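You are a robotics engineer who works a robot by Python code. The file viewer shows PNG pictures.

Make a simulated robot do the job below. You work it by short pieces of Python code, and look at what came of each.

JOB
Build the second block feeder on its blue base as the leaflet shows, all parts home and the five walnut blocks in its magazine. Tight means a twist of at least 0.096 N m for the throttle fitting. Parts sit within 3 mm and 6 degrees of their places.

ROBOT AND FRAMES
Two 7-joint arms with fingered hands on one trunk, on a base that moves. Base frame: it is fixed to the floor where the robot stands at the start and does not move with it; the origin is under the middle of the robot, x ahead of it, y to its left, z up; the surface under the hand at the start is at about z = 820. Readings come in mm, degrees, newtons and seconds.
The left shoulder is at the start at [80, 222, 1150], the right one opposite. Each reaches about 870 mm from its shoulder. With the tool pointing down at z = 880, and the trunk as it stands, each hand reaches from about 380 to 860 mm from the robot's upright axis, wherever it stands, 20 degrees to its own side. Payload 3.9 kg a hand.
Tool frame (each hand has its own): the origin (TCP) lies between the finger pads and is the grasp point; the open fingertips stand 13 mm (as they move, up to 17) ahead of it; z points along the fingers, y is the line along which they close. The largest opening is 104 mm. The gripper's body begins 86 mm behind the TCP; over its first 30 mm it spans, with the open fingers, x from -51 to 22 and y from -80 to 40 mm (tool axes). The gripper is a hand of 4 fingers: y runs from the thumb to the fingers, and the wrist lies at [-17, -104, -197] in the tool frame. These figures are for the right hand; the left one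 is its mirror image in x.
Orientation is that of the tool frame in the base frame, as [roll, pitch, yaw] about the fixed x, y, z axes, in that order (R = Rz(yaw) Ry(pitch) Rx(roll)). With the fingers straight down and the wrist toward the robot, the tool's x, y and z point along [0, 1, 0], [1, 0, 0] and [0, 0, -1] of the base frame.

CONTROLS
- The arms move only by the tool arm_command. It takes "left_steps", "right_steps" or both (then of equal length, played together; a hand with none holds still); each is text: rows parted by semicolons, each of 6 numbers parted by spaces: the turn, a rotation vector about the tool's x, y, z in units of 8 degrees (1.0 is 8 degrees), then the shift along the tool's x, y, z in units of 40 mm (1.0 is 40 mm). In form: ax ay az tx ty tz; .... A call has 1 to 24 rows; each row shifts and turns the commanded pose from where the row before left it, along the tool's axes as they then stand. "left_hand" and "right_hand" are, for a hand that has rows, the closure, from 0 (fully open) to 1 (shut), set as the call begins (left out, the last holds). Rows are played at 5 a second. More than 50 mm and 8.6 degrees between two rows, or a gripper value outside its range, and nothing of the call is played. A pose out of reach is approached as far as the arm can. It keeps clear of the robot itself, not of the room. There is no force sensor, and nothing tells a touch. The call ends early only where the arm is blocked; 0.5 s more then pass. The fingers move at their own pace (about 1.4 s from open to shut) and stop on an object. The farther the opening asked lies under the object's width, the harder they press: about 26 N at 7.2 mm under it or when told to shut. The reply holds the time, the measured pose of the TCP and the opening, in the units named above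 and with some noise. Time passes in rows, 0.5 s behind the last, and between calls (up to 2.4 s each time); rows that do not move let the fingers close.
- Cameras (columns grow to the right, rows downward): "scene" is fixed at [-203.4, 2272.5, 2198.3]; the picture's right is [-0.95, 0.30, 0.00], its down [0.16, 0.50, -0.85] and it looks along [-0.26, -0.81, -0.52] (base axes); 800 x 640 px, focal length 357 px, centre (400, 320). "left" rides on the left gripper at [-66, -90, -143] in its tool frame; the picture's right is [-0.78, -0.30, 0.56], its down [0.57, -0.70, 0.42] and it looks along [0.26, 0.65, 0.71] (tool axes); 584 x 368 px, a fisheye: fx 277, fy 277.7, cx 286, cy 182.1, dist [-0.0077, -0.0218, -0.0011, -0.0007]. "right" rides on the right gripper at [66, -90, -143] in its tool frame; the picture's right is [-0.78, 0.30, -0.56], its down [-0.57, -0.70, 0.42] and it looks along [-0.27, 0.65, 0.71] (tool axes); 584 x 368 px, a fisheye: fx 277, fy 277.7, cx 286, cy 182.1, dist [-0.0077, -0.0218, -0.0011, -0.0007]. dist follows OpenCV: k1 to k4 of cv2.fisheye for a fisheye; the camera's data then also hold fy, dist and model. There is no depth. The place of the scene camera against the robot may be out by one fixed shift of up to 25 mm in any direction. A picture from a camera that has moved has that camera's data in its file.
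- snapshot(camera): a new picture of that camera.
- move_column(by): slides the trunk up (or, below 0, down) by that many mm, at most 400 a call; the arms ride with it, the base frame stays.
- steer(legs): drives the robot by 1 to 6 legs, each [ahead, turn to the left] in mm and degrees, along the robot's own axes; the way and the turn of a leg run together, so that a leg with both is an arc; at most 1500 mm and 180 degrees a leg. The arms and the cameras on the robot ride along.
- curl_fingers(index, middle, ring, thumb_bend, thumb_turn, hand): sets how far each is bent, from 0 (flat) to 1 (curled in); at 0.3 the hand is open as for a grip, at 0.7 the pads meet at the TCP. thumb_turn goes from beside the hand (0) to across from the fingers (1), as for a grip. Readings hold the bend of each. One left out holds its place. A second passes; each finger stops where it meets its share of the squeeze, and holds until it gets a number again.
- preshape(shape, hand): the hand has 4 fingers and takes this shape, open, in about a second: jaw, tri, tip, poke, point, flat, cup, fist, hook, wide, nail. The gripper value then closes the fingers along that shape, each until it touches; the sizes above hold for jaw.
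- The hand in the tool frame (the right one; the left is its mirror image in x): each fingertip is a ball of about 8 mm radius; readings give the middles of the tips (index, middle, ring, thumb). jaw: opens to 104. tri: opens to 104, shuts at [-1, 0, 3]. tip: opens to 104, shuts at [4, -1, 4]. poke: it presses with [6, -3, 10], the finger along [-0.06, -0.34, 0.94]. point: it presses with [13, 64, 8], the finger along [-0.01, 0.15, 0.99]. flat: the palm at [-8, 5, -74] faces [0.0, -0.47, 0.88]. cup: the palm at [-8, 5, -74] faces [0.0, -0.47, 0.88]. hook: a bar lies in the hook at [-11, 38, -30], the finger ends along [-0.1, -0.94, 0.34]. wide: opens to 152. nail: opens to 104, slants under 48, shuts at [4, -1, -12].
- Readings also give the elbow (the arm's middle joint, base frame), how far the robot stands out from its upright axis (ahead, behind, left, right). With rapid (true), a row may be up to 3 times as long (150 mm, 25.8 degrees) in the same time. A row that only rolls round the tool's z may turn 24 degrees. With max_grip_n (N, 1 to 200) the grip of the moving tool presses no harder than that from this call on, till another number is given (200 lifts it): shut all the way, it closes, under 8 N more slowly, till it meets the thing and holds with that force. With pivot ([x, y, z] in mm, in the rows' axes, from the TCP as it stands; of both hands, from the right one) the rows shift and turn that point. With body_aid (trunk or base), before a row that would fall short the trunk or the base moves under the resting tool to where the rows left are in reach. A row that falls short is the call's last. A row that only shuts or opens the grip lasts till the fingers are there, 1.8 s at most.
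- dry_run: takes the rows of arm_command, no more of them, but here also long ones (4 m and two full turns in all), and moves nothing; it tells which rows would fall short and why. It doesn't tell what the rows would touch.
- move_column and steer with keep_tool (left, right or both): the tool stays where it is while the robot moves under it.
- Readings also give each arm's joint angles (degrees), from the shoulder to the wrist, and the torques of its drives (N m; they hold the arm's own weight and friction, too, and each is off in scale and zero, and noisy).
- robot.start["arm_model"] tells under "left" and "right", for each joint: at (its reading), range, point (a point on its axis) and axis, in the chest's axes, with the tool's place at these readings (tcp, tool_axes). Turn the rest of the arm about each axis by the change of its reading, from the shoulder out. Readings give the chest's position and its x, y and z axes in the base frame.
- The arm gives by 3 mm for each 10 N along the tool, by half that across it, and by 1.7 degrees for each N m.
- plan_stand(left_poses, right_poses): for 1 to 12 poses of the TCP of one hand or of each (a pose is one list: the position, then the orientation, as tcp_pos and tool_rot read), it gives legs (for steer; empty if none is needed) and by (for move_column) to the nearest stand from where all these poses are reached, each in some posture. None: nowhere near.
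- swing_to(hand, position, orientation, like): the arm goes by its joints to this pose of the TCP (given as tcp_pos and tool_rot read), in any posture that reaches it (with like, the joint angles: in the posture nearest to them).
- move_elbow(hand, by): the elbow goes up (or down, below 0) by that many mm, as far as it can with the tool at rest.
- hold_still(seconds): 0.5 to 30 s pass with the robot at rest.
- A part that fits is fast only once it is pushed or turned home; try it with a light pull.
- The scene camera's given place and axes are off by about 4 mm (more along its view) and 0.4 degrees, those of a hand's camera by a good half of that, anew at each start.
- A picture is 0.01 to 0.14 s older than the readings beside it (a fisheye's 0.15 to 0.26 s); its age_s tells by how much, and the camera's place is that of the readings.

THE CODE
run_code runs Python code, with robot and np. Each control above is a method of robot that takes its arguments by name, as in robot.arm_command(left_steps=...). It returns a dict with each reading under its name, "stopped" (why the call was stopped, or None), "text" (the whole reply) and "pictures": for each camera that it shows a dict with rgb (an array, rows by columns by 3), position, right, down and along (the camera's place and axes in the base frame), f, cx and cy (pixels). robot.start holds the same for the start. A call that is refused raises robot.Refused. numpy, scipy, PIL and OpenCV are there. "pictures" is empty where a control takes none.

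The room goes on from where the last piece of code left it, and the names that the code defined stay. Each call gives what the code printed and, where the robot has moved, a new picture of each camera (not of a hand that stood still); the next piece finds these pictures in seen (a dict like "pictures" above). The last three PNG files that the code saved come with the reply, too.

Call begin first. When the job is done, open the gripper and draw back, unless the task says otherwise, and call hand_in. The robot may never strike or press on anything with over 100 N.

Request:
begin()

```text
The code runs in /workdir/runs/start0.
time_s: 0.0
left_tcp_pos: [503.7, 335.3, 1149.3]
left_tool_rot: [179.9, -0.1, 90.0]
left_grip_width: 103.4
left_shape: jaw
left_bend: [0.3, 0.3, 0.3, 0.3, 0.98]
left_fingertips: [[-12.7, 58.6, 2.9], [11.2, 59.6, 3.1], [34.5, 59.8, 0.0], [0.4, -59.5, 1.6]]
left_joint angles: [29.0, 74.7, 9.7, 124.9, 74.9, -100.6, 38.8]
left_joint torques: [10.34, 10.02, 6.94, -0.23, -1.06, 0.6, 0.03]
left_elbow: [178.9, 492.6, 1109.3]
right_tcp_pos: [500.8, -67.2, 1103.3]
right_tool_rot: [180.0, 0.0, 90.0]
right_grip_width: 103.4
right_shape: jaw
right_bend: [0.3, 0.3, 0.3, 0.3, 0.98]
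right_fingertips: [[11.6, 58.9, 3.4], [-10.9, 59.9, 3.6], [-35.0, 58.6, 0.2], [-0.1, -59.8, 1.2]]
right_joint angles: [80.0, 61.6, -45.2, 112.4, -109.8, 96.4, -117.4]
right_joint torques: [15.44, 4.17, 7.91, -2.61, -0.06, -0.36, 0.09]
right_elbow: [312.8, -399.2, 1201.8]
trunk travel left (down, up): [-600.0, 340.0]
robot x, y, heading: [-1.5, 0.2, -0.1]
stands out: [582.0, 235.0, 571.0, 474.0]
chest position: [0.5, 0.3, 1146.7]
chest axes: [[1.0, 0.0, -0.0002], [0.0, 1.0, -0.0001], [0.0002, 0.0001, 1.0]]
at 0 s; pictures: scene, right, left
```

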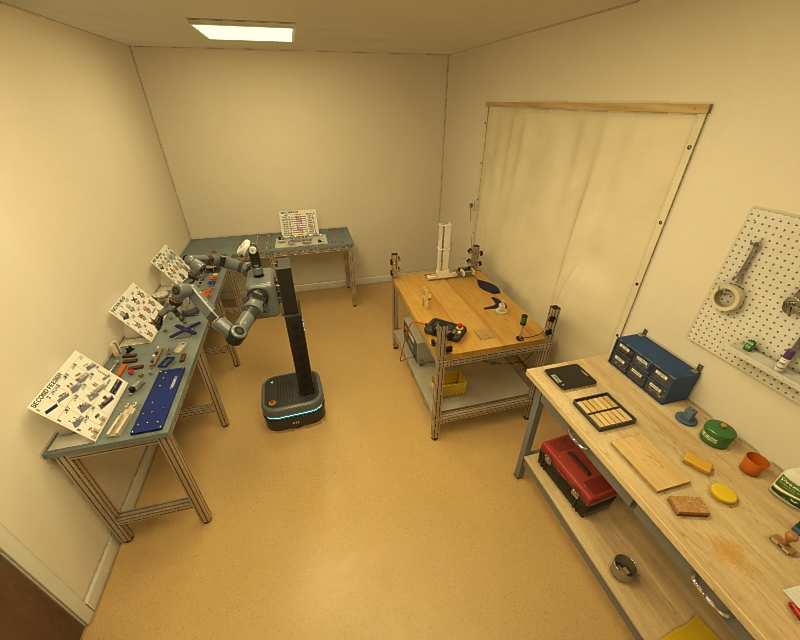

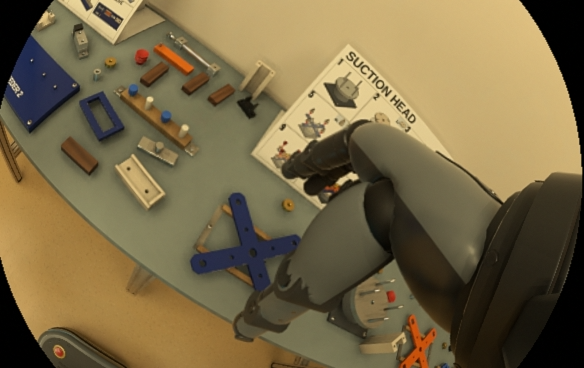

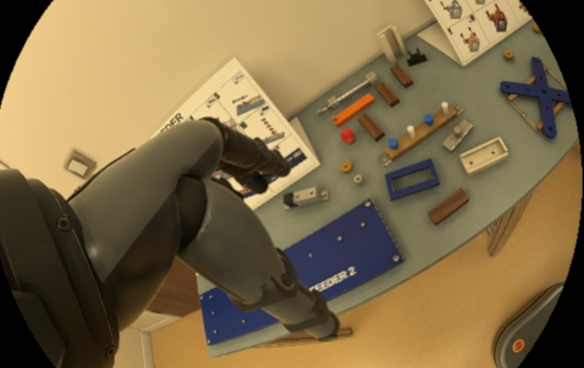

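```python
import numpy as np, cv2, json
from PIL import Image
print(robot.start.keys())
for k,v in robot.start.items():
    if k not in('pictures','text'): print(k, v)
for c,p in robot.start['pictures'].items():
    print(c,{k:(v if k!='rgb' else v.shape) for k,v in p.items()})
im=robot.start['pictures']['scene']['rgb']
Image.fromarray(im[320:470,10:230]).resize((1320,900),Image.LANCZOS).save('a.png')
import os; print(os.listdir('.'))
```

```text
dict_keys(['stopped', 'text', 'time_s', 'left_tcp_pos', 'left_tool_rot', 'left_grip_width', 'left_shape', 'left_bend', 'left_fingertips', 'left_joint angles', 'left_joint torques', 'left_elbow', 'right_tcp_pos', 'right_tool_rot', 'right_grip_width', 'right_shape', 'right_bend', 'right_fingertips', 'right_joint angles', 'right_joint torques', 'right_elbow', 'trunk travel left (down, up)', 'robot x, y, heading', 'stands out', 'chest position', 'chest axes', 'pictures', 'arm_model'])
stopped None
time_s 0.0
left_tcp_pos [503.7, 335.3, 1149.3]
left_tool_rot [179.9, -0.1, 90.0]
left_grip_width 103.4
left_shape jaw
left_bend [0.3, 0.3, 0.3, 0.3, 0.98]
left_fingertips [[-12.7, 58.6, 2.9], [11.2, 59.6, 3.1], [34.5, 59.8, 0.0], [0.4, -59.5, 1.6]]
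left_joint angles [29.0, 74.7, 9.7, 124.9, 74.9, -100.6, 38.8]
left_joint torques [10.34, 10.02, 6.94, -0.23, -1.06, 0.6, 0.03]
left_elbow [178.9, 492.6, 1109.3]
right_tcp_pos [500.8, -67.2, 1103.3]
right_tool_rot [180.0, 0.0, 90.0]
right_grip_width 103.4
right_shape jaw
right_bend [0.3, 0.3, 0.3, 0.3, 0.98]
right_fingertips [[11.6, 58.9, 3.4], [-10.9, 59.9, 3.6], [-35.0, 58.6, 0.2], [-0.1, -59.8, 1.2]]
right_joint angles [80.0, 61.6, -45.2, 112.4, -109.8, 96.4, -117.4]
right_joint torques [15.44, 4.17, 7.91, -2.61, -0.06, -0.36, 0.09]
right_elbow [312.8, -399.2, 1201.8]
trunk travel left (down, up) [-600.0, 340.0]
robot x, y, heading [-1.5, 0.2, -0.1]
stands out [582.0, 235.0, 571.0, 474.0]
chest position [0.5, 0.3, 1146.7]
chest axes [[1.0, 0.0, -0.0002], [0.0, 1.0, -0.0001], [0.0002, 0.0001, 1.0]]
arm_model {'left': {'at': [29.04, 74.7, 9.72, 124.89, 74.86, -100.63, 38.77], 'range': [[-66.0, 170.0], [-23.0, 147.0], [-147.0, 147.0], [2.0, 144.0], [-164.0, 164.0], [-115.0, 115.0], [-172.0, 172.0]], 'point': [[69.8, 153.5, 0.1], [79.8, 222.2, 2.6], [102.4, 304.1, -14.7], [178.8, 492.6, -37.1], [253.3, 447.0, 34.7], [400.2, 352.4, 199.0], [433.3, 352.4, 155.0]], 'axis': [[0.0001, -0.9553, -0.2956], [0.8742, -0.1435, 0.4639], [-0.2608, -0.9446, 0.1992], [0.5514, -0.3151, -0.7725], [-0.5009, 0.6154, -0.6086], [-0.5, -0.7797, -0.3769], [-0.6019, 0.0, 0.7986]], 'slides': [False, False, False, False, False, False, False], 'tcp': [504.6, 335.6, 2.4], 'tool_axes': [[0.0, 1.0, 0.0], [1.0, 0.0, 0.0001], [0.0001, 0.0, -1.0]]}, 'right': {'at': [79.98, 61.59, -45.2, 112.36, -109.76, 96.44, -117.42], 'range': [[-66.0, 170.0], [-23.0, 147.0], [-147.0, 147.0], [2.0, 144.0], [-164.0, 164.0], [-115.0, 115.0], [-172.0, 172.0]], 'point': [[69.8, -153.6, 0.1], [90.0, -218.1, 16.3], [151.1, -279.3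, 23.9], [311.7, -402.3, 54.6], [370.5, -317.9, 101.7], [395.8, -85.1, 153.4], [429.0, -85.1, 109.4]], 'axis': [[-0.0001, -0.9554, 0.2954], [-0.1738, -0.2909, -0.9408], [0.7036, -0.7051, 0.0881], [-0.3622, -0.2492, 0.8981], [0.2977, 0.8822, 0.3649], [-0.7088, 0.4603, -0.5345], [0.6021, 0.0, -0.7984]], 'slides': [False, False, False, False, False, False, False], 'tcp': [500.4, -68.4, -43.2], 'tool_axes': [[-0.0001, 1.0, -0.0001], [1.0, 0.0001, 0.0004], [0.0004, -0.0001, -1.0]]}}
scene {'position': array([-203.4, 2272.5, 2198.3]), 'right': array([-0.9531,  0.3028,  0.    ]), 'down': array([ 0.158 ,  0.4973, -0.8531]), 'along': array([-0.2583, -0.813 , -0.5218]), 'f': 357.1, 'cx': 400.0, 'cy': 320.0, 'age_s': 0.117, 'rgb': (640, 800, 3)}
right {'position': array([ 4.1050e+02, -1.0000e+00,  1.2487e+03]), 'right': array([ 0.2958, -0.7755,  0.5577]), 'down': array([-0.7011, -0.5728, -0.4247]), 'along': array([ 0.6489, -0.2654, -0.7131]), 'f': 277.0, 'cx': 286.0, 'cy': 182.1, 'fy': 277.7, 'dist': array([-0.0077, -0.0218, -0.0011, -0.0007]), 'model': 'fisheye', 'age_s': 0.199, 'rgb': (368, 584, 3)}
left {'position': array([ 415.5,  270.3, 1292.1]), 'right': array([-0.2977, -0.7755, -0.5567]), 'down': array([-0.7013,  0.5733, -0.4236]), 'along': array([ 0.6476,  0.2644, -0.7146]), 'f': 277.0, 'cx': 286.0, 'cy': 182.1, 'fy': 277.7, 'dist': array([-0.0077, -0.0218, -0.0011, -0.0007]), 'model': 'fisheye', 'age_s': 0.21, 'rgb': (368, 584, 3)}
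['now.json', '.link', '.new', 'a.png', '.mark', '.shown', 'printed.txt', 'pics']
at 0 s; pictures: a.png
```

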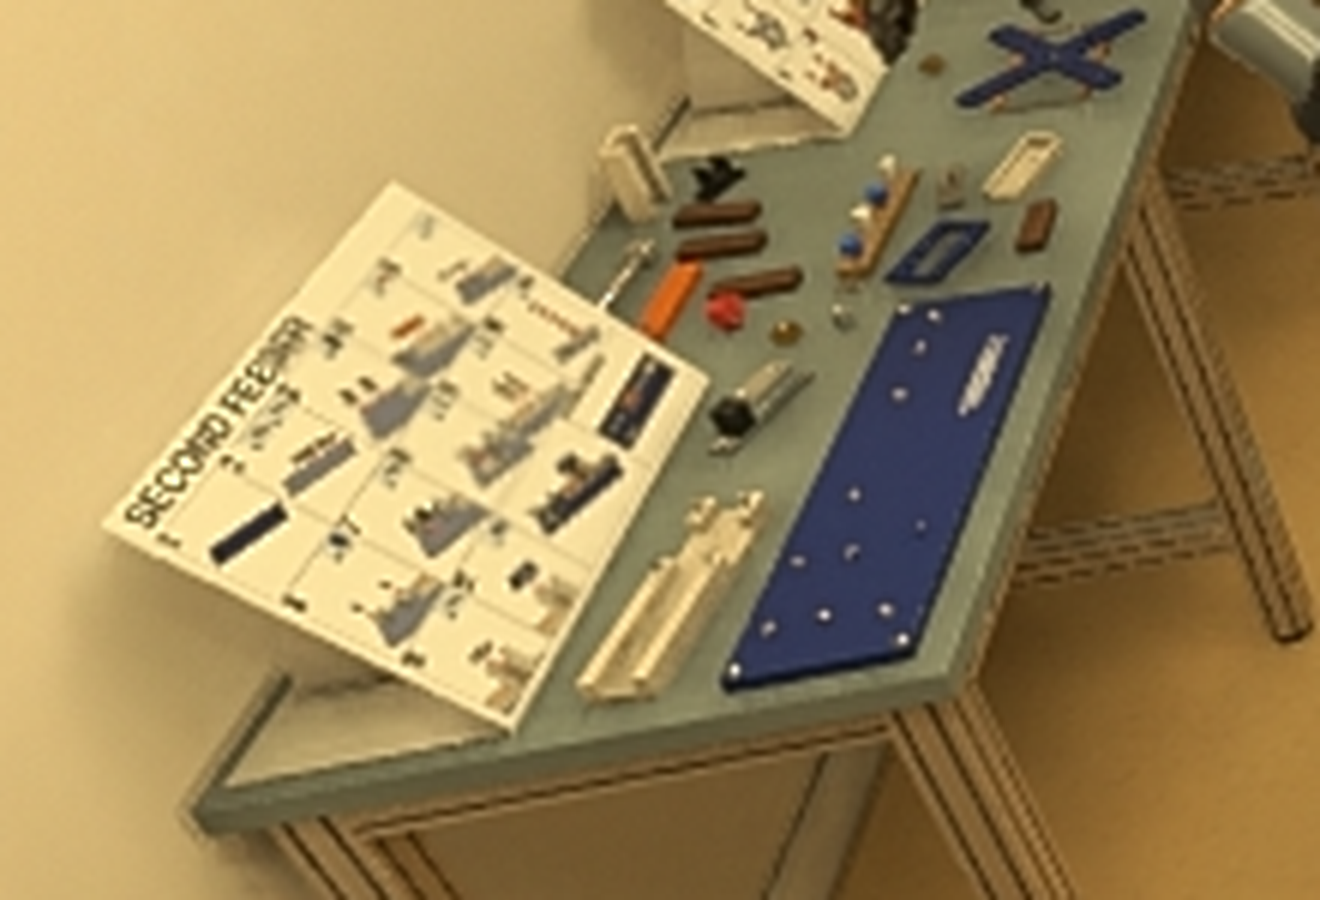

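```python
lib = r'''
import numpy as np, cv2, json, pickle, os
from PIL import Image, ImageDraw
from scipy.spatial.transform import Rotation as Rot
np.set_printoptions(precision=2,suppress=True,linewidth=160)
def camR(p):
    M=np.array([p['right'],p['down'],p['along']],float).T
    u,s,vt=np.linalg.svd(M); return u@vt
def proj(p,P):
    P=np.asarray(P,float); q=(P-np.asarray(p['position']))@camR(p)
    if p.get('model')=='fisheye':
        r=np.hypot(q[...,0],q[...,1]); th=np.arctan2(r,q[...,2]); k=p['dist']
        td=th*(1+k[0]*th**2+k[1]*th**4+k[2]*th**6+k[3]*th**8)
        td=np.where(th>1.45,10,td)
        s=td/np.maximum(r,1e-9)
        return np.stack([p['cx']+p['f']*q[...,0]*s,p['cy']+p['fy']*q[...,1]*s],-1)
    z=np.maximum(q[...,2],1e-6)
    return np.stack([p['cx']+p['f']*q[...,0]/z,p['cy']+p['f']*q[...,1]/z],-1)
def ray(p,uv):
    uv=np.asarray(uv,float)
    x=(uv[...,0]-p['cx'])/p['f']; y=(uv[...,1]-p['cy'])/p.get('fy',p['f'])
    if p.get('model')=='fisheye':
        td=np.hypot(x,y); th=td.copy(); k=p['dist']
        for i in range(15):
            f=th*(1+k[0]*th**2+k[1]*th**4+k[2]*th**6+k[3]*th**8)-td
            d=1+3*k[0]*th**2+5*k[1]*th**4+7*k[2]*th**6+9*k[3]*th**8
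            th=th-f/d
        s=np.sin(th)/np.maximum(td,1e-9)
        q=np.stack([x*s,y*s,np.cos(th)],-1)
    else:
        q=np.stack([x,y,np.ones_like(x)],-1); q/=np.linalg.norm(q,axis=-1,keepdims=True)
    return q@camR(p).T
def onz(p,uv,z=820):
    d=ray(p,uv); o=np.asarray(p['position']); t=(z-o[2])/d[...,2]
    return o+d*t[...,None]
def tri(obs):
    A=np.zeros((3,3)); b=np.zeros(3)
    for p,uv in obs:
        d=ray(p,uv); M=np.eye(3)-np.outer(d,d); A+=M; b+=M@p['position']
    X=np.linalg.solve(A,b)
    return X,[float(np.linalg.norm(proj(p,X)-uv)) for p,uv in obs]
def plane(p,O,U,V,w,h,s,interp=cv2.INTER_CUBIC):
    # picture of the plane O+u*U+v*V, u<w, v<h mm, s px per mm
    u,v=np.meshgrid((np.arange(int(w*s))+.5)/s,(np.arange(int(h*s))+.5)/s)
    P=np.asarray(O,float)+u[...,None]*np.asarray(U,float)+v[...,None]*np.asarray(V,float)
    uv=proj(p,P).astype(np.float32)
    return cv2.remap(p['rgb'],uv[...,0],uv[...,1],interp)
def top(p,x0,x1,y0,y1,z=820,s=2,g=50,lines=False):
    # top view: up = +x, left = +y
    im=plane(p,[x1,y1,z],[0,-1,0],[-1,0,0],y1-y0,x1-x0,s).copy()
    if g:
        for x in np.arange(np.ceil(x0/g)*g,x1+1e-6,g):
            v=int((x1-x)*s); cv2.putText(im,'%g'%x,(2,v+4),0,.42,(255,0,255),1,cv2.LINE_AA)
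            for y in np.arange(np.ceil(y0/g)*g,y1+1e-6,g):
                u=int((y1-y)*s); cv2.drawMarker(im,(u,v),(255,0,255),cv2.MARKER_CROSS,5,1)
        for y in np.arange(np.ceil(y0/g)*g,y1+1e-6,g):
            u=int((y1-y)*s); cv2.putText(im,'%g'%y,(u-13,12),0,.42,(255,0,255),1,cv2.LINE_AA)
    return im
def save(im,n='a.png'):
    Image.fromarray(np.ascontiguousarray(im)).save(n)
def crop(p,u0,v0,u1,v1,k=4,g=20,gam=1.0):
    im=p['rgb'] if isinstance(p,dict) else p
    im=cv2.resize(im[v0:v1,u0:u1],None,fx=k,fy=k,interpolation=cv2.INTER_CUBIC)
    if gam!=1: im=(255*(im/255.)**gam).astype(np.uint8)
    if g:
        for u in range(-(-u0//g)*g,u1,g):
            x=int((u-u0+.5)*k); cv2.line(im,(x,0),(x,6),(255,0,255),1); cv2.putText(im,str(u),(x-12,18),0,.4,(255,0,255),1,cv2.LINE_AA)
        for v in range(-(-v0//g)*g,v1,g):
            y=int((v-v0+.5)*k); cv2.line(im,(0,y),(6,y),(255,0,255),1); cv2.putText(im,str(v),(8,y+4),0,.4,(255,0,255),1,cv2.LINE_AA)
    return im
def rpy2R(r): return Rot.from_euler('xyz',r,degrees=True).as_matrix()
def R2rpy(R): return Rot.from_matrix(R).as_euler('xyz',degrees=True)
def Rz(a): return Rot.from_euler('z',a,degrees=True).as_matrix()
def Ry(a): return Rot.from_euler('y',a,degrees=True).as_matrix()
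def Rx(a): return Rot.from_euler('x',a,degrees=True).as_matrix()
def unit(v): v=np.asarray(v,float); return v/np.linalg.norm(v)
'''
open('lib.py','w').write(lib); exec(lib)
P0=robot.start['pictures']
save(top(P0['left'],300,950,-100,1000,s=1.2),'a.png')
save(top(P0['scene'],300,950,-100,1000,s=1.2),'b.png')
save(top(P0['right'],300,950,-100,1000,s=1.2),'c.png')
```

```text
at 0 s; pictures: a.png, b.png, c.png
```

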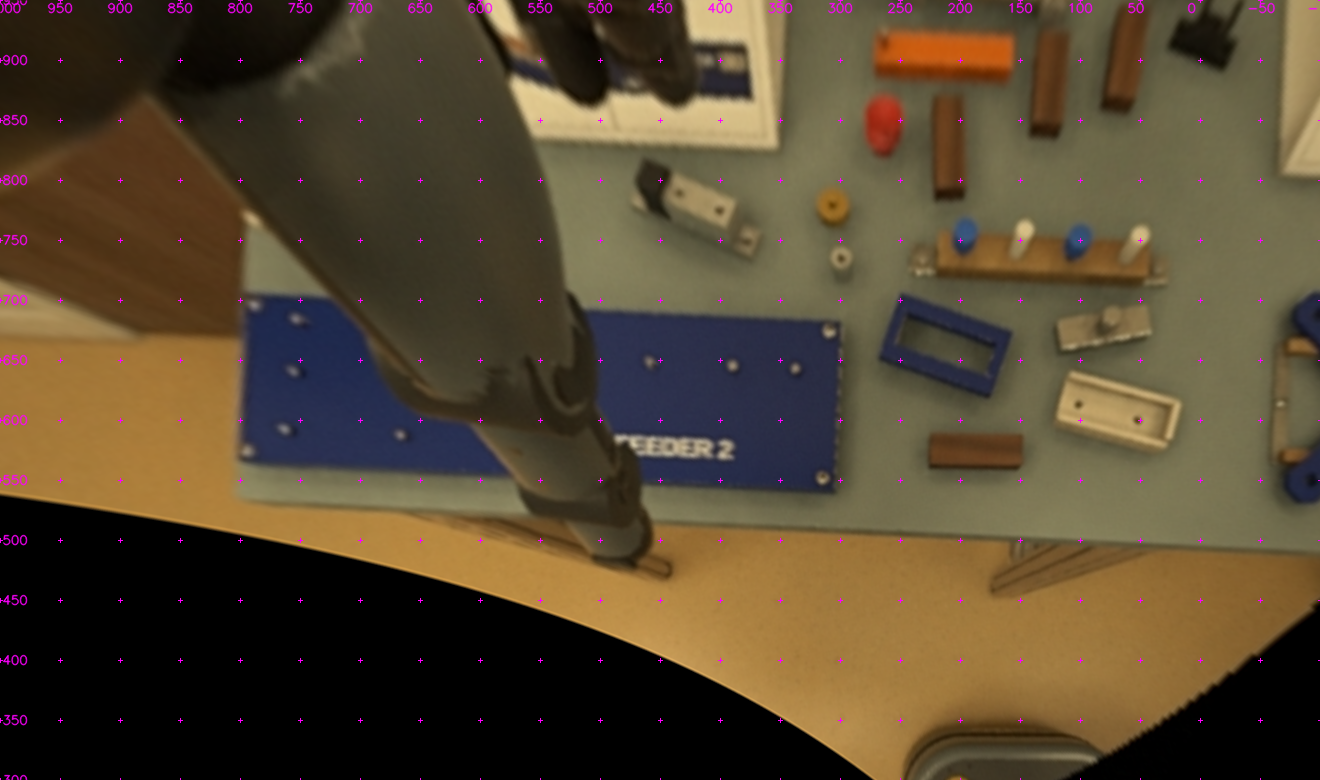

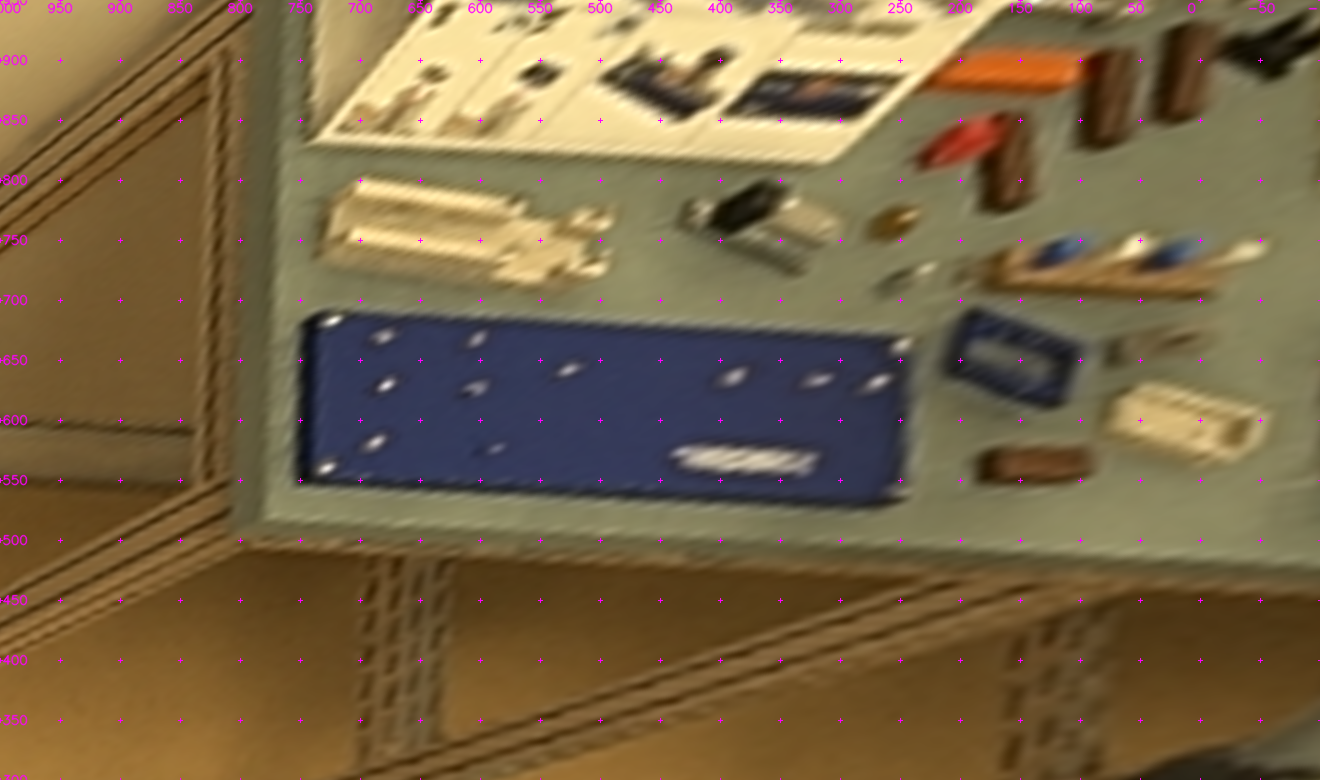

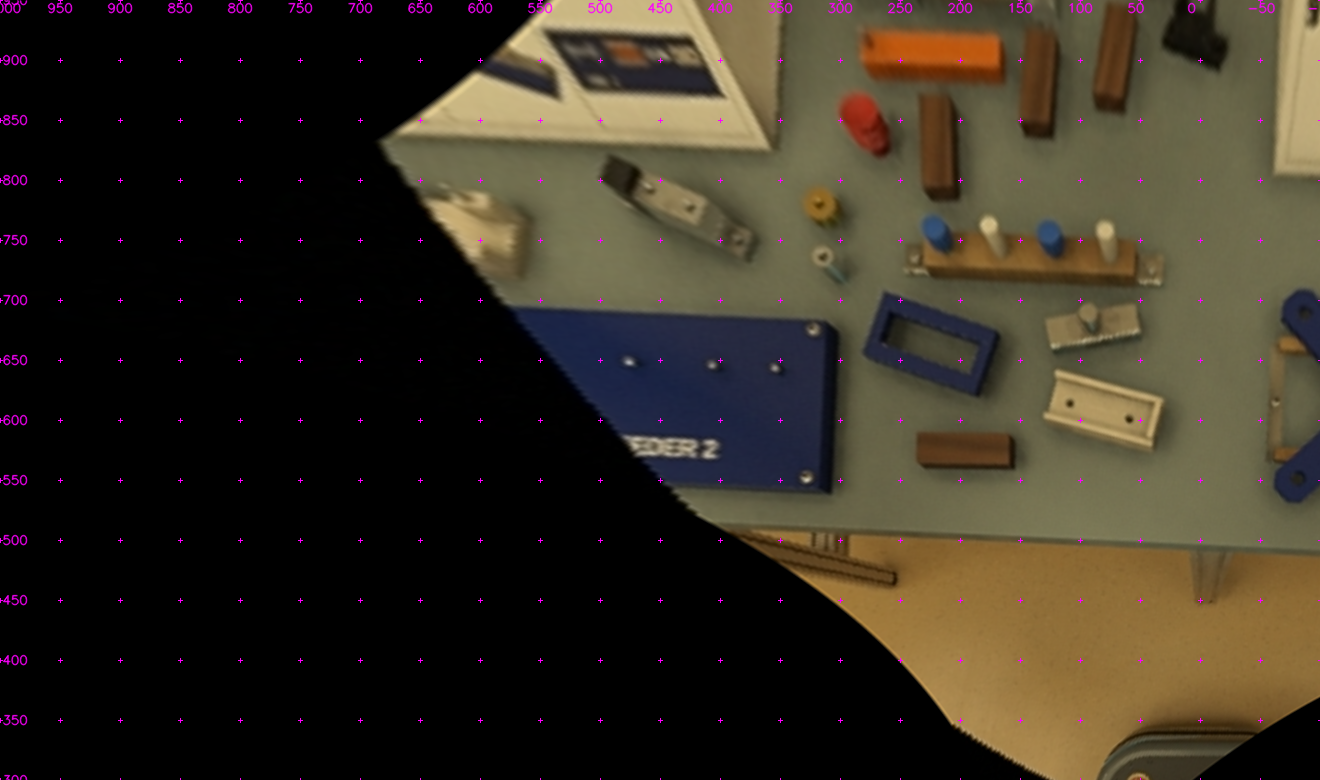

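```python
import time
t=time.time()
L=[]
for i in range(6):
    r=robot.hold_still(seconds=0.5); L.append(r['left_tcp_pos']+r['left_tool_rot']+r['robot x, y, heading']+r['chest position'])
print(np.array(L), time.time()-t)
print(r['text'])
t=time.time(); s=robot.snapshot(camera='left'); print(time.time()-t, s.keys()); print(s['text'])
```

```text
[[ 503.7  335.3 1149.3  179.9   -0.1   90.    -1.5    0.2   -0.1    0.5    0.3 1146.7]
 [ 503.7  335.3 1149.3  179.9   -0.1   90.    -1.5    0.2   -0.1    0.5    0.3 1146.7]
 [ 503.7  335.3 1149.3  179.9   -0.1   90.    -1.5    0.2   -0.1    0.5    0.3 1146.7]
 [ 503.7  335.3 1149.3  179.9   -0.1   90.    -1.5    0.2   -0.1    0.5    0.3 1146.7]
 [ 503.7  335.3 1149.3  179.9   -0.1   90.    -1.5    0.2   -0.1    0.5    0.3 1146.7]
 [ 503.7  335.3 1149.3  179.9   -0.1   90.    -1.5    0.2   -0.1    0.5    0.3 1146.7]] 2.2840051651000977
time_s: 3.1
left_tcp_pos: [503.7, 335.3, 1149.3]
left_tool_rot: [179.9, -0.1, 90.0]
left_grip_width: 103.4
left_shape: jaw
left_bend: [0.3, 0.3, 0.3, 0.3, 0.98]
left_fingertips: [[-12.7, 58.6, 2.9], [11.2, 59.6, 3.1], [34.5, 59.8, 0.0], [0.4, -59.5, 1.6]]
left_joint angles: [29.0, 74.7, 9.7, 124.9, 74.9, -100.6, 38.8]
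left_joint torques: [10.41, 9.63, 6.89, -0.28, -1.06, 0.62, 0.03]
left_elbow: [178.9, 492.6, 1109.3]
right_tcp_pos: [500.8, -67.2, 1103.3]
right_tool_rot: [180.0, 0.0, 90.0]
right_grip_width: 103.4
right_shape: jaw
right_bend: [0.3, 0.3, 0.3, 0.3, 0.98]
right_fingertips: [[11.6, 58.9, 3.4], [-10.9, 59.9, 3.6], [-35.0, 58.6, 0.2], [-0.1, -59.8, 1.2]]
right_joint angles: [80.0, 61.6, -45.2, 112.4, -109.8, 96.4, -117.4]
right_joint torques: [15.45, 4.37, 7.84, -2.83, -0.03, -0.36, 0.05]
right_elbow: [312.8, -399.2, 1201.8]
trunk travel left (down, up): [-600.0, 340.0]
robot x, y, heading: [-1.5, 0.2, -0.1]
stands out: [582.0, 235.0, 571.0, 474.0]
chest position: [0.5, 0.3, 1146.7]
chest axes: [[1.0, 0.0, -0.0002], [0.0, 1.0, -0.0001], [0.0002, 0.0001, 1.0]]
1.3883733749389648 dict_keys(['stopped', 'text', 'taken', 'pictures'])
taken
at 3 s; pictures: scene
```

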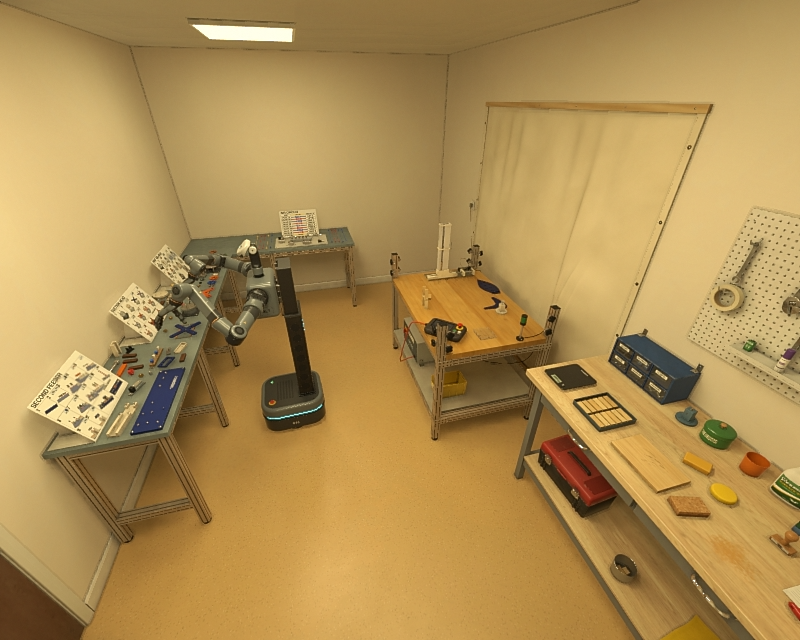

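```python
sc=P0['scene']
for n,uv in dict(wood_nearleg=(435,438),wood_farleg=(395,348),bench_leg=(519,477),tab_leg1=(207,521),tab_leg2=(125,541),tab_leg3=(225,425),base_c=(293,425)).items():
    print(n,onz(sc,uv,0))
lib2 = r'''
S={}
def upd(r):
    for k,v in r.items():
        if k not in('text','pictures'): S[k]=v
    if r.get('stopped'): print('STOPPED:',r['stopped'])
    return r
def pose(h): return np.array(S[h+'_tcp_pos'],float), rpy2R(S[h+'_tool_rot'])
def show(h=None):
    for h in ([h] if h else ['left','right']):
        print(h,S[h+'_tcp_pos'],S[h+'_tool_rot'],'w',S[h+'_grip_width'],'q',S[h+'_joint angles'],'elb',S[h+'_elbow'])
    print('base',S['robot x, y, heading'],'chest',S['chest position'],'t',S['time_s'])
def rows_between(p0,R0,p1,R1,mm=30,deg=6,n=None):
    p0=np.asarray(p0,float);p1=np.asarray(p1,float)
    rv=Rot.from_matrix(R0.T@R1).as_rotvec()
    if n is None: n=int(max(1,np.ceil(np.linalg.norm(p1-p0)/mm-1e-9),np.ceil(np.degrees(np.linalg.norm(rv))/deg-1e-9)))
    rows=[];R=R0.copy()
    for i in range(n):
        t=R.T@((p1-p0)/n)
        rows.append(list(np.degrees(rv/n)/8)+list(t/40))
        R=R@Rot.from_rotvec(rv/n).as_matrix()
    return rows
def txt(rows): return '; '.join(' '.join('%.5f'%x for x in r) for r in rows)
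def play(h,rows,grip=None,**kw):
    r=None
    for i in range(0,len(rows),24):
        a={h+'_steps':txt(rows[i:i+24])}
        if grip is not None: a[h+'_hand']=grip
        r=upd(robot.arm_command(**a,**kw))
        if r.get('stopped'): break
    return r
def snap(c): return robot.snapshot(camera=c)['pictures'][c]
'''
open('lib2.py','w').write(lib2); exec(lib2)
r=upd(robot.steer(legs=[[0,78],[450,0],[0,-81]])); show(); print(r['text'][-300:])
```

```text
wood_nearleg [-1022.63   579.31     0.  ]
wood_farleg [-1071.88  -633.76     0.  ]
bench_leg [-1444.74  1062.91     0.  ]
tab_leg1 [555.11 743.81   0.  ]
tab_leg2 [997.42 726.11   0.  ]
tab_leg3 [522.72 -46.89   0.  ]
base_c [  6.36 117.17   0.  ]
left [632.3, 733.3, 1149.7] [-180.0, 0.1, 85.6] w 103.4 q [29.1, 74.7, 9.7, 124.8, 74.9, -100.6, 38.8] elb [320.6, 915.8, 1113.2]
right [597.6, 332.0, 1104.2] [179.9, 0.1, 85.6] w 103.4 q [80.0, 61.6, -45.3, 112.4, -109.8, 96.4, -117.4] elb [384.7, 13.5, 1201.1]
base [101.1, 441.0, -4.5] chest [102.8, 438.3, 1145.8] t 12.7
8, 0.07]
right_elbow: [384.7, 13.5, 1201.1]
trunk travel left (down, up): [-600.0, 340.0]
robot x, y, heading: [101.1, 441.0, -4.5]
stands out: [582.0, 236.0, 571.0, 474.0]
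chest position: [102.8, 438.3, 1145.8]
chest axes: [[0.997, -0.0776, -0.0001], [0.0776, 0.997, -0.0005], [0.0002, 0.0004, 1.0]]
at 13 s; pictures: scene, right, left
```

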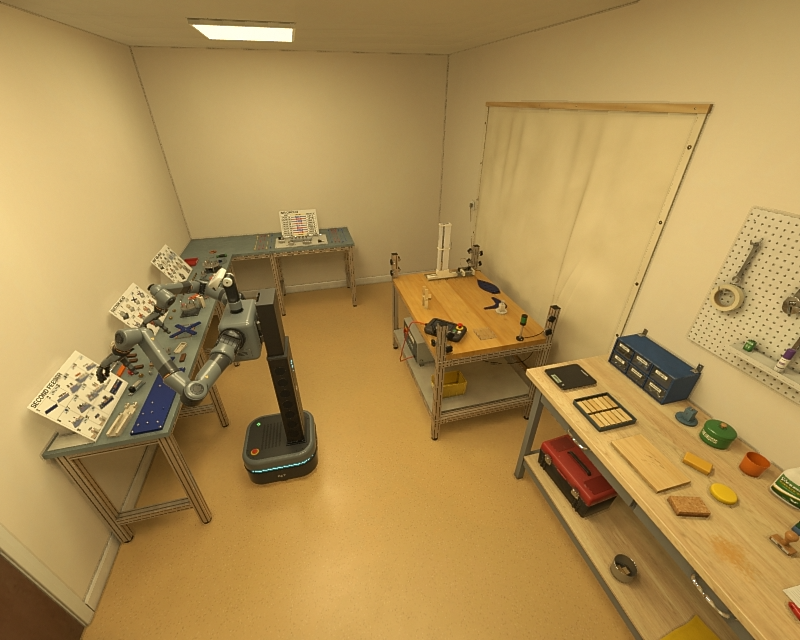

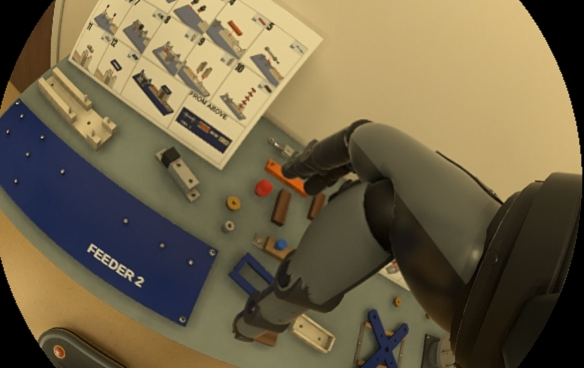

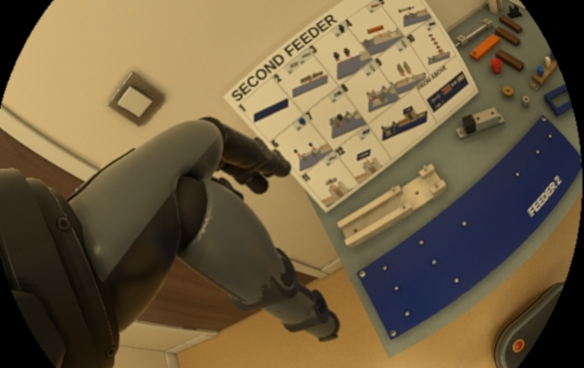

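```python
A1=dict(seen)
l,r_=A1['left'],A1['right']
BR=tri([(l,(478,92)),(r_,(221,169))]);print(BR)
BL=tri([(l,(329,213)),(sc,(95.5,441.5))]);print(BL, onz(l,(329,213)))
TL=tri([(l,(223,97)),(sc,(27,407))]);print(TL)
TR=tri([(r_,(323,36)),(sc,(75,350))]);print(TR)
print(tri([(P0['left'],(236,57)),(r_,(323,36))]))
print(tri([(P0['left'],(321,165)),(r_,(221,169)),(l,(478,92))]))
save(top(l,500,1050,200,900,s=1.6),'a.png')
save(top(r_,500,1050,200,900,s=1.6),'b.png')
```

```text
(array([820.73, 352.33, 823.98]), [0.3168997085514619, 0.35217907007295157])
(array([817.61, 763.09, 841.27]), [1.9722857586196934, 1.0264354272659488]) [835.59 767.93 820.  ]
(array([ 960.43,  759.  , 1099.9 ]), [1.6849783172259178, 0.7636955070808774])
(array([ 938.75,  350.87, 1103.64]), [2.9750170484566243, 0.9845528378498812])
(array([ 995.23,  345.2 , 1076.25]), [1.3015469485351272, 1.559119511967714])
(array([821.66, 351.4 , 821.68]), [0.47674067893085614, 0.7364164017653565, 0.16781526294760535])
at 13 s; pictures: a.png, b.png
```

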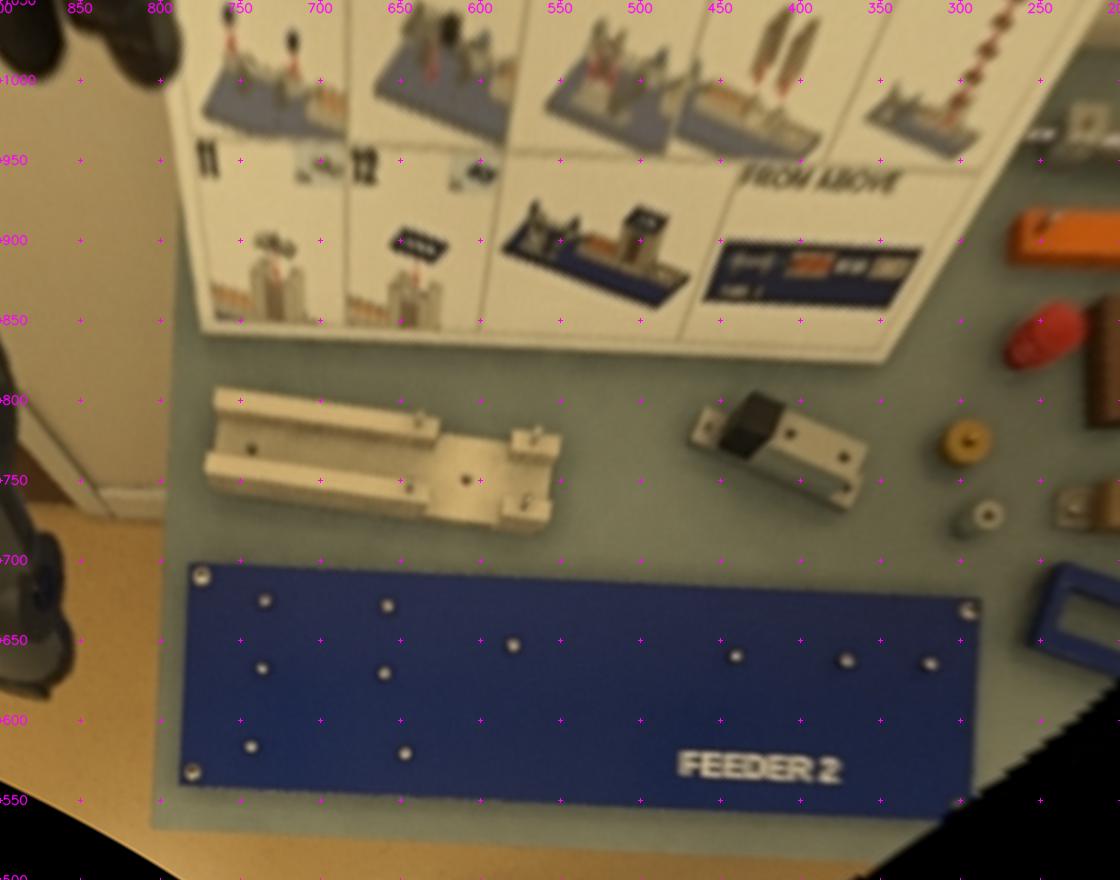

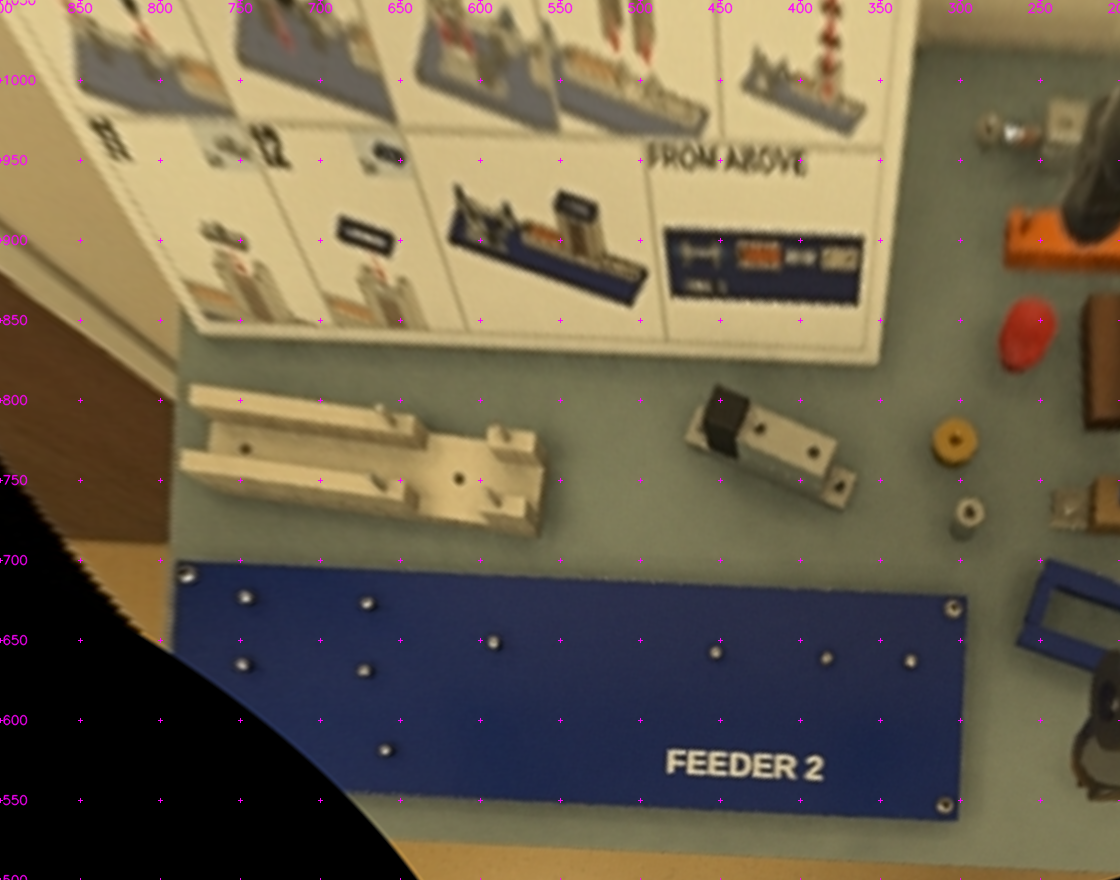

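```python
lib3 = r'''
def goto(h,p,R=None,mm=35,deg=7,grip=None,n=None,**kw):
    p0,R0=pose(h)
    if R is None: R=R0
    return play(h,rows_between(p0,R0,p,R,mm,deg,n),grip,**kw)
def dry(h,p,R=None):
    p0,R0=pose(h)
    if R is None: R=R0
    rows=rows_between(p0,R0,p,R,45,8)
    if len(rows)>24: rows=rows_between(p0,R0,p,R,n=24)
    return robot.dry_run(**{h+'_steps':txt(rows)})['text']
def align(a,b):
    a=unit(a);b=unit(b);c=np.cross(a,b);s=np.linalg.norm(c)
    return Rot.from_rotvec(c/max(s,1e-12)*np.arctan2(s,a@b)).as_matrix()
RD=rpy2R([180,0,90])
CAM={'left':np.array([-66,-90,-143.]),'right':np.array([66,-90,-143.])}
'''
open('lib3.py','w').write(lib3); exec(lib3)
LB=np.array([841,769,821.]); LU=unit(np.array([822,351,821.])-LB)
LV=np.array([995.,345,1076])-np.array([822,351,821.]); LV-=LU*(LV@LU); print(np.linalg.norm(LV)); LV=unit(LV); LN=np.cross(LV,LU); LN*=np.sign(LN[0]); print(LU,LV,LN)
dt=unit([-0.2,0.6,0.77]); Rl=align(RD@dt,LN)@RD; print(R2rpy(Rl))
upd(robot.preshape(shape='fist',hand='left'))
def lview(u,v,d): return LB+LU*u+LV*v-LN*d-Rl@CAM['left']
p=lview(100,200,250); print(p); print(dry('left',p,Rl))
r=goto('left',p,Rl); show('left')
pl=snap('left')
def leaf(p,u0=0,u1=420,v0=0,v1=310,s=3): return plane(p,LB+LU*u0+LV*v1,LU,-LV,u1-u0,v1-v0,s)
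save(leaf(pl,-20,440,-10,330,2.8),'a.png')
```

```text
308.1988546711661
[-0.05 -1.    0.  ] [ 0.56 -0.03  0.83] [ 0.83 -0.04 -0.56]
[162.1   -3.53  99.01]
[ 858.67  765.33 1022.72]
every row is in reach
left fingertips at the last pose, as now bent (base frame): [[839.0, 751.0, 1071.0], [835.0, 770.0, 1071.0], [828.0, 788.0, 1074.0], [876.0, 743.0, 1045.0]]
left [859.6, 764.9, 1023.3] [162.2, -3.7, 99.0] w 0.0 q [41.4, 57.6, -25.8, 91.6, 30.4, -66.2, 42.3] elb [390.8, 854.8, 1058.9]
base [101.0, 441.0, -4.4] chest [102.7, 437.9, 1145.8] t 17.1
at 17 s; pictures: scene, left, a.png
```

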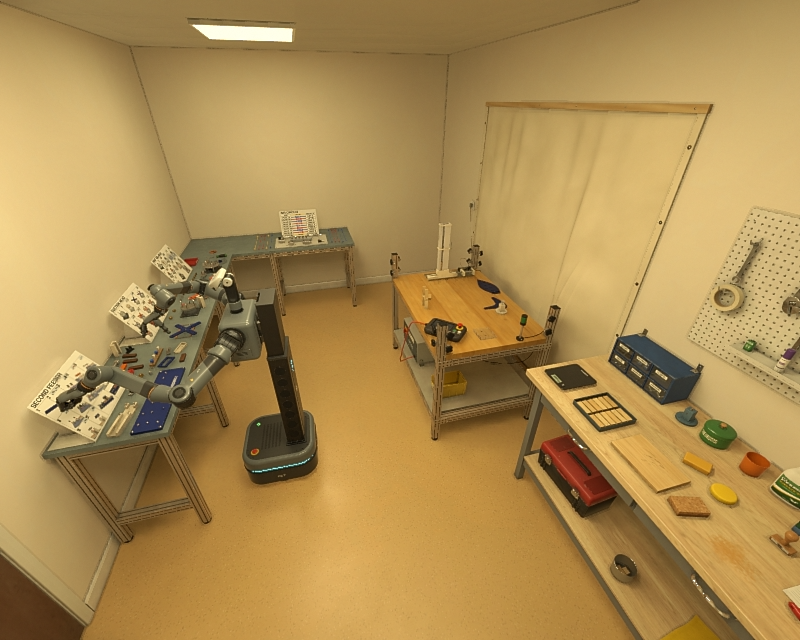

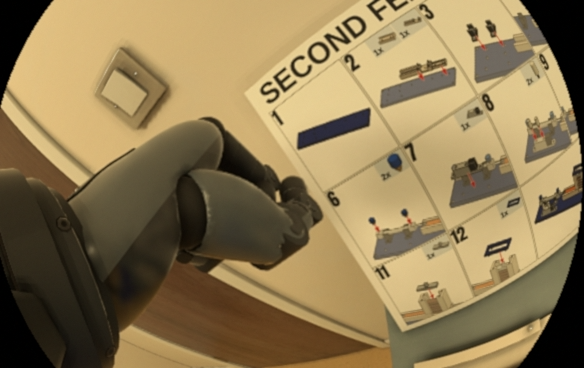

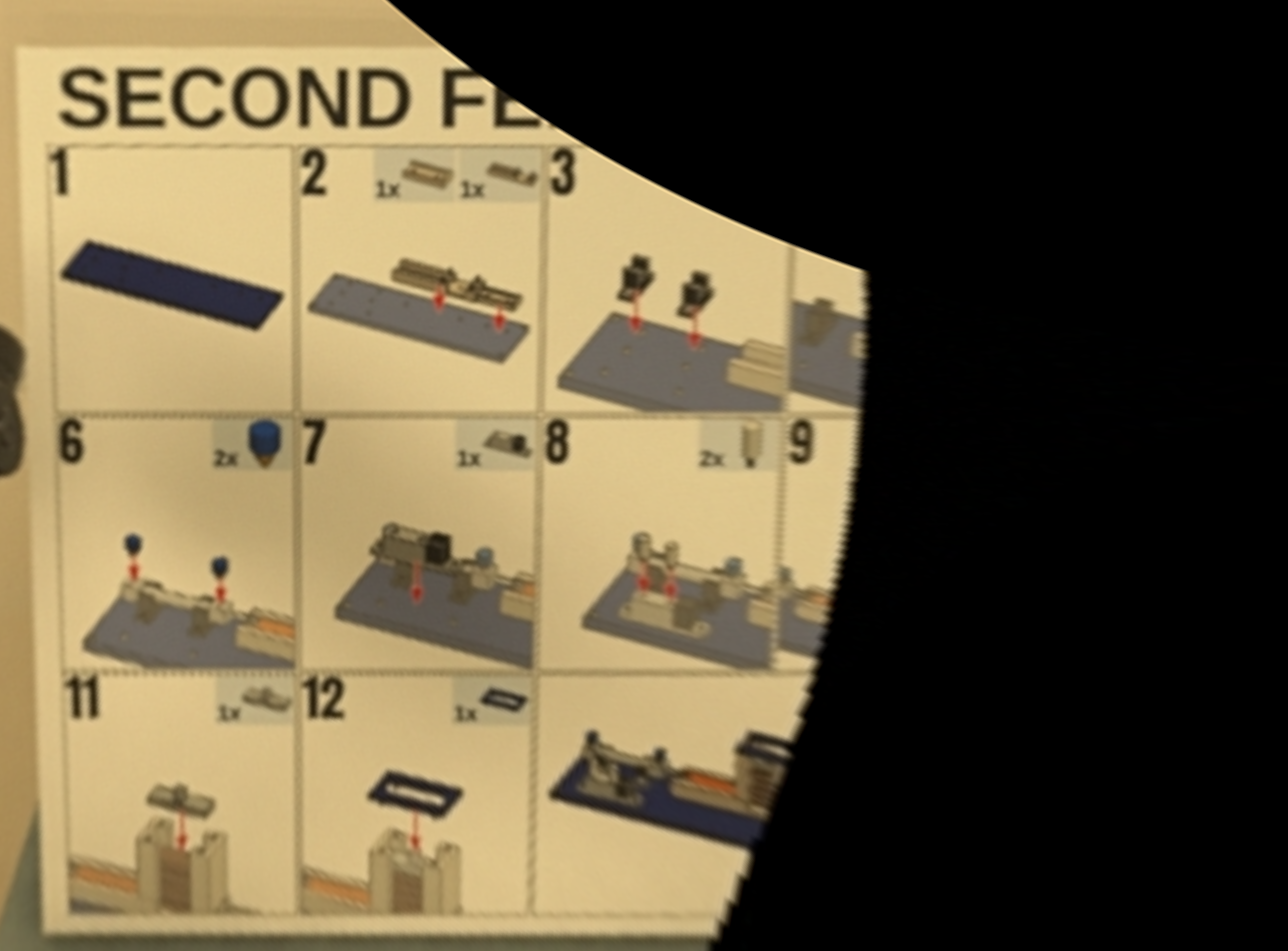

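```python
TL=tri([(l,(223,97)),(pl,(244.5,93))]);BL=tri([(l,(329,213)),(pl,(403,332))]);print(TL,BL)
TL=tri([(l,(223,97)),(pl,(244.5,93)),(sc,(27,407))]);print(TL)
LB=np.array([839,768,821.]); LU=unit(np.array([822,351,821.])-LB)
LV=np.array([975.,765,1088])-LB; LV-=LU*(LV@LU); print(np.linalg.norm(LV)); LV=unit(LV); LN=np.cross(LV,LU); LN*=np.sign(LN[0]); print(LU,LV,LN)
Rl=align(RD@dt,LN)@RD
LP=[]
for u,v,d in [(200,200,250),(300,200,250)]:
    r=goto('left',lview(u,v,d),Rl); LP.append(snap('left'))
show()
save(leaf(LP[0],-10,430,-10,310,2.8),'a.png');save(leaf(LP[1],-10,430,-10,310,2.8),'b.png')
```

```text
(array([ 990.34,  765.4 , 1083.54]), [0.3738853258519332, 0.7047712877229673]) (array([836.76, 769.78, 819.94]), [0.9615214993190121, 1.6599601732686566])
(array([ 964.38,  756.48, 1094.22]), [2.617906879866481, 7.004013572926194, 1.3514554463167052])
299.64568568678845
[-0.04 -1.    0.  ] [ 0.45 -0.02  0.89] [ 0.89 -0.04 -0.45]
left [823.1, 567.7, 1025.2] [155.2, -2.0, 99.4] w 0.0 q [46.5, 41.6, -38.8, 102.4, 7.4, -80.5, 62.0] elb [429.8, 782.4, 1019.6]
right [597.5, 332.5, 1104.3] [179.9, 0.1, 85.7] w 103.4 q [80.1, 61.6, -45.2, 112.3, -109.7, 96.4, -117.4] elb [384.1, 12.4, 1198.6]
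base [101.0, 441.0, -4.4] chest [102.7, 438.1, 1145.6] t 19.4
at 19 s; pictures: scene, left, a.png, b.png
```

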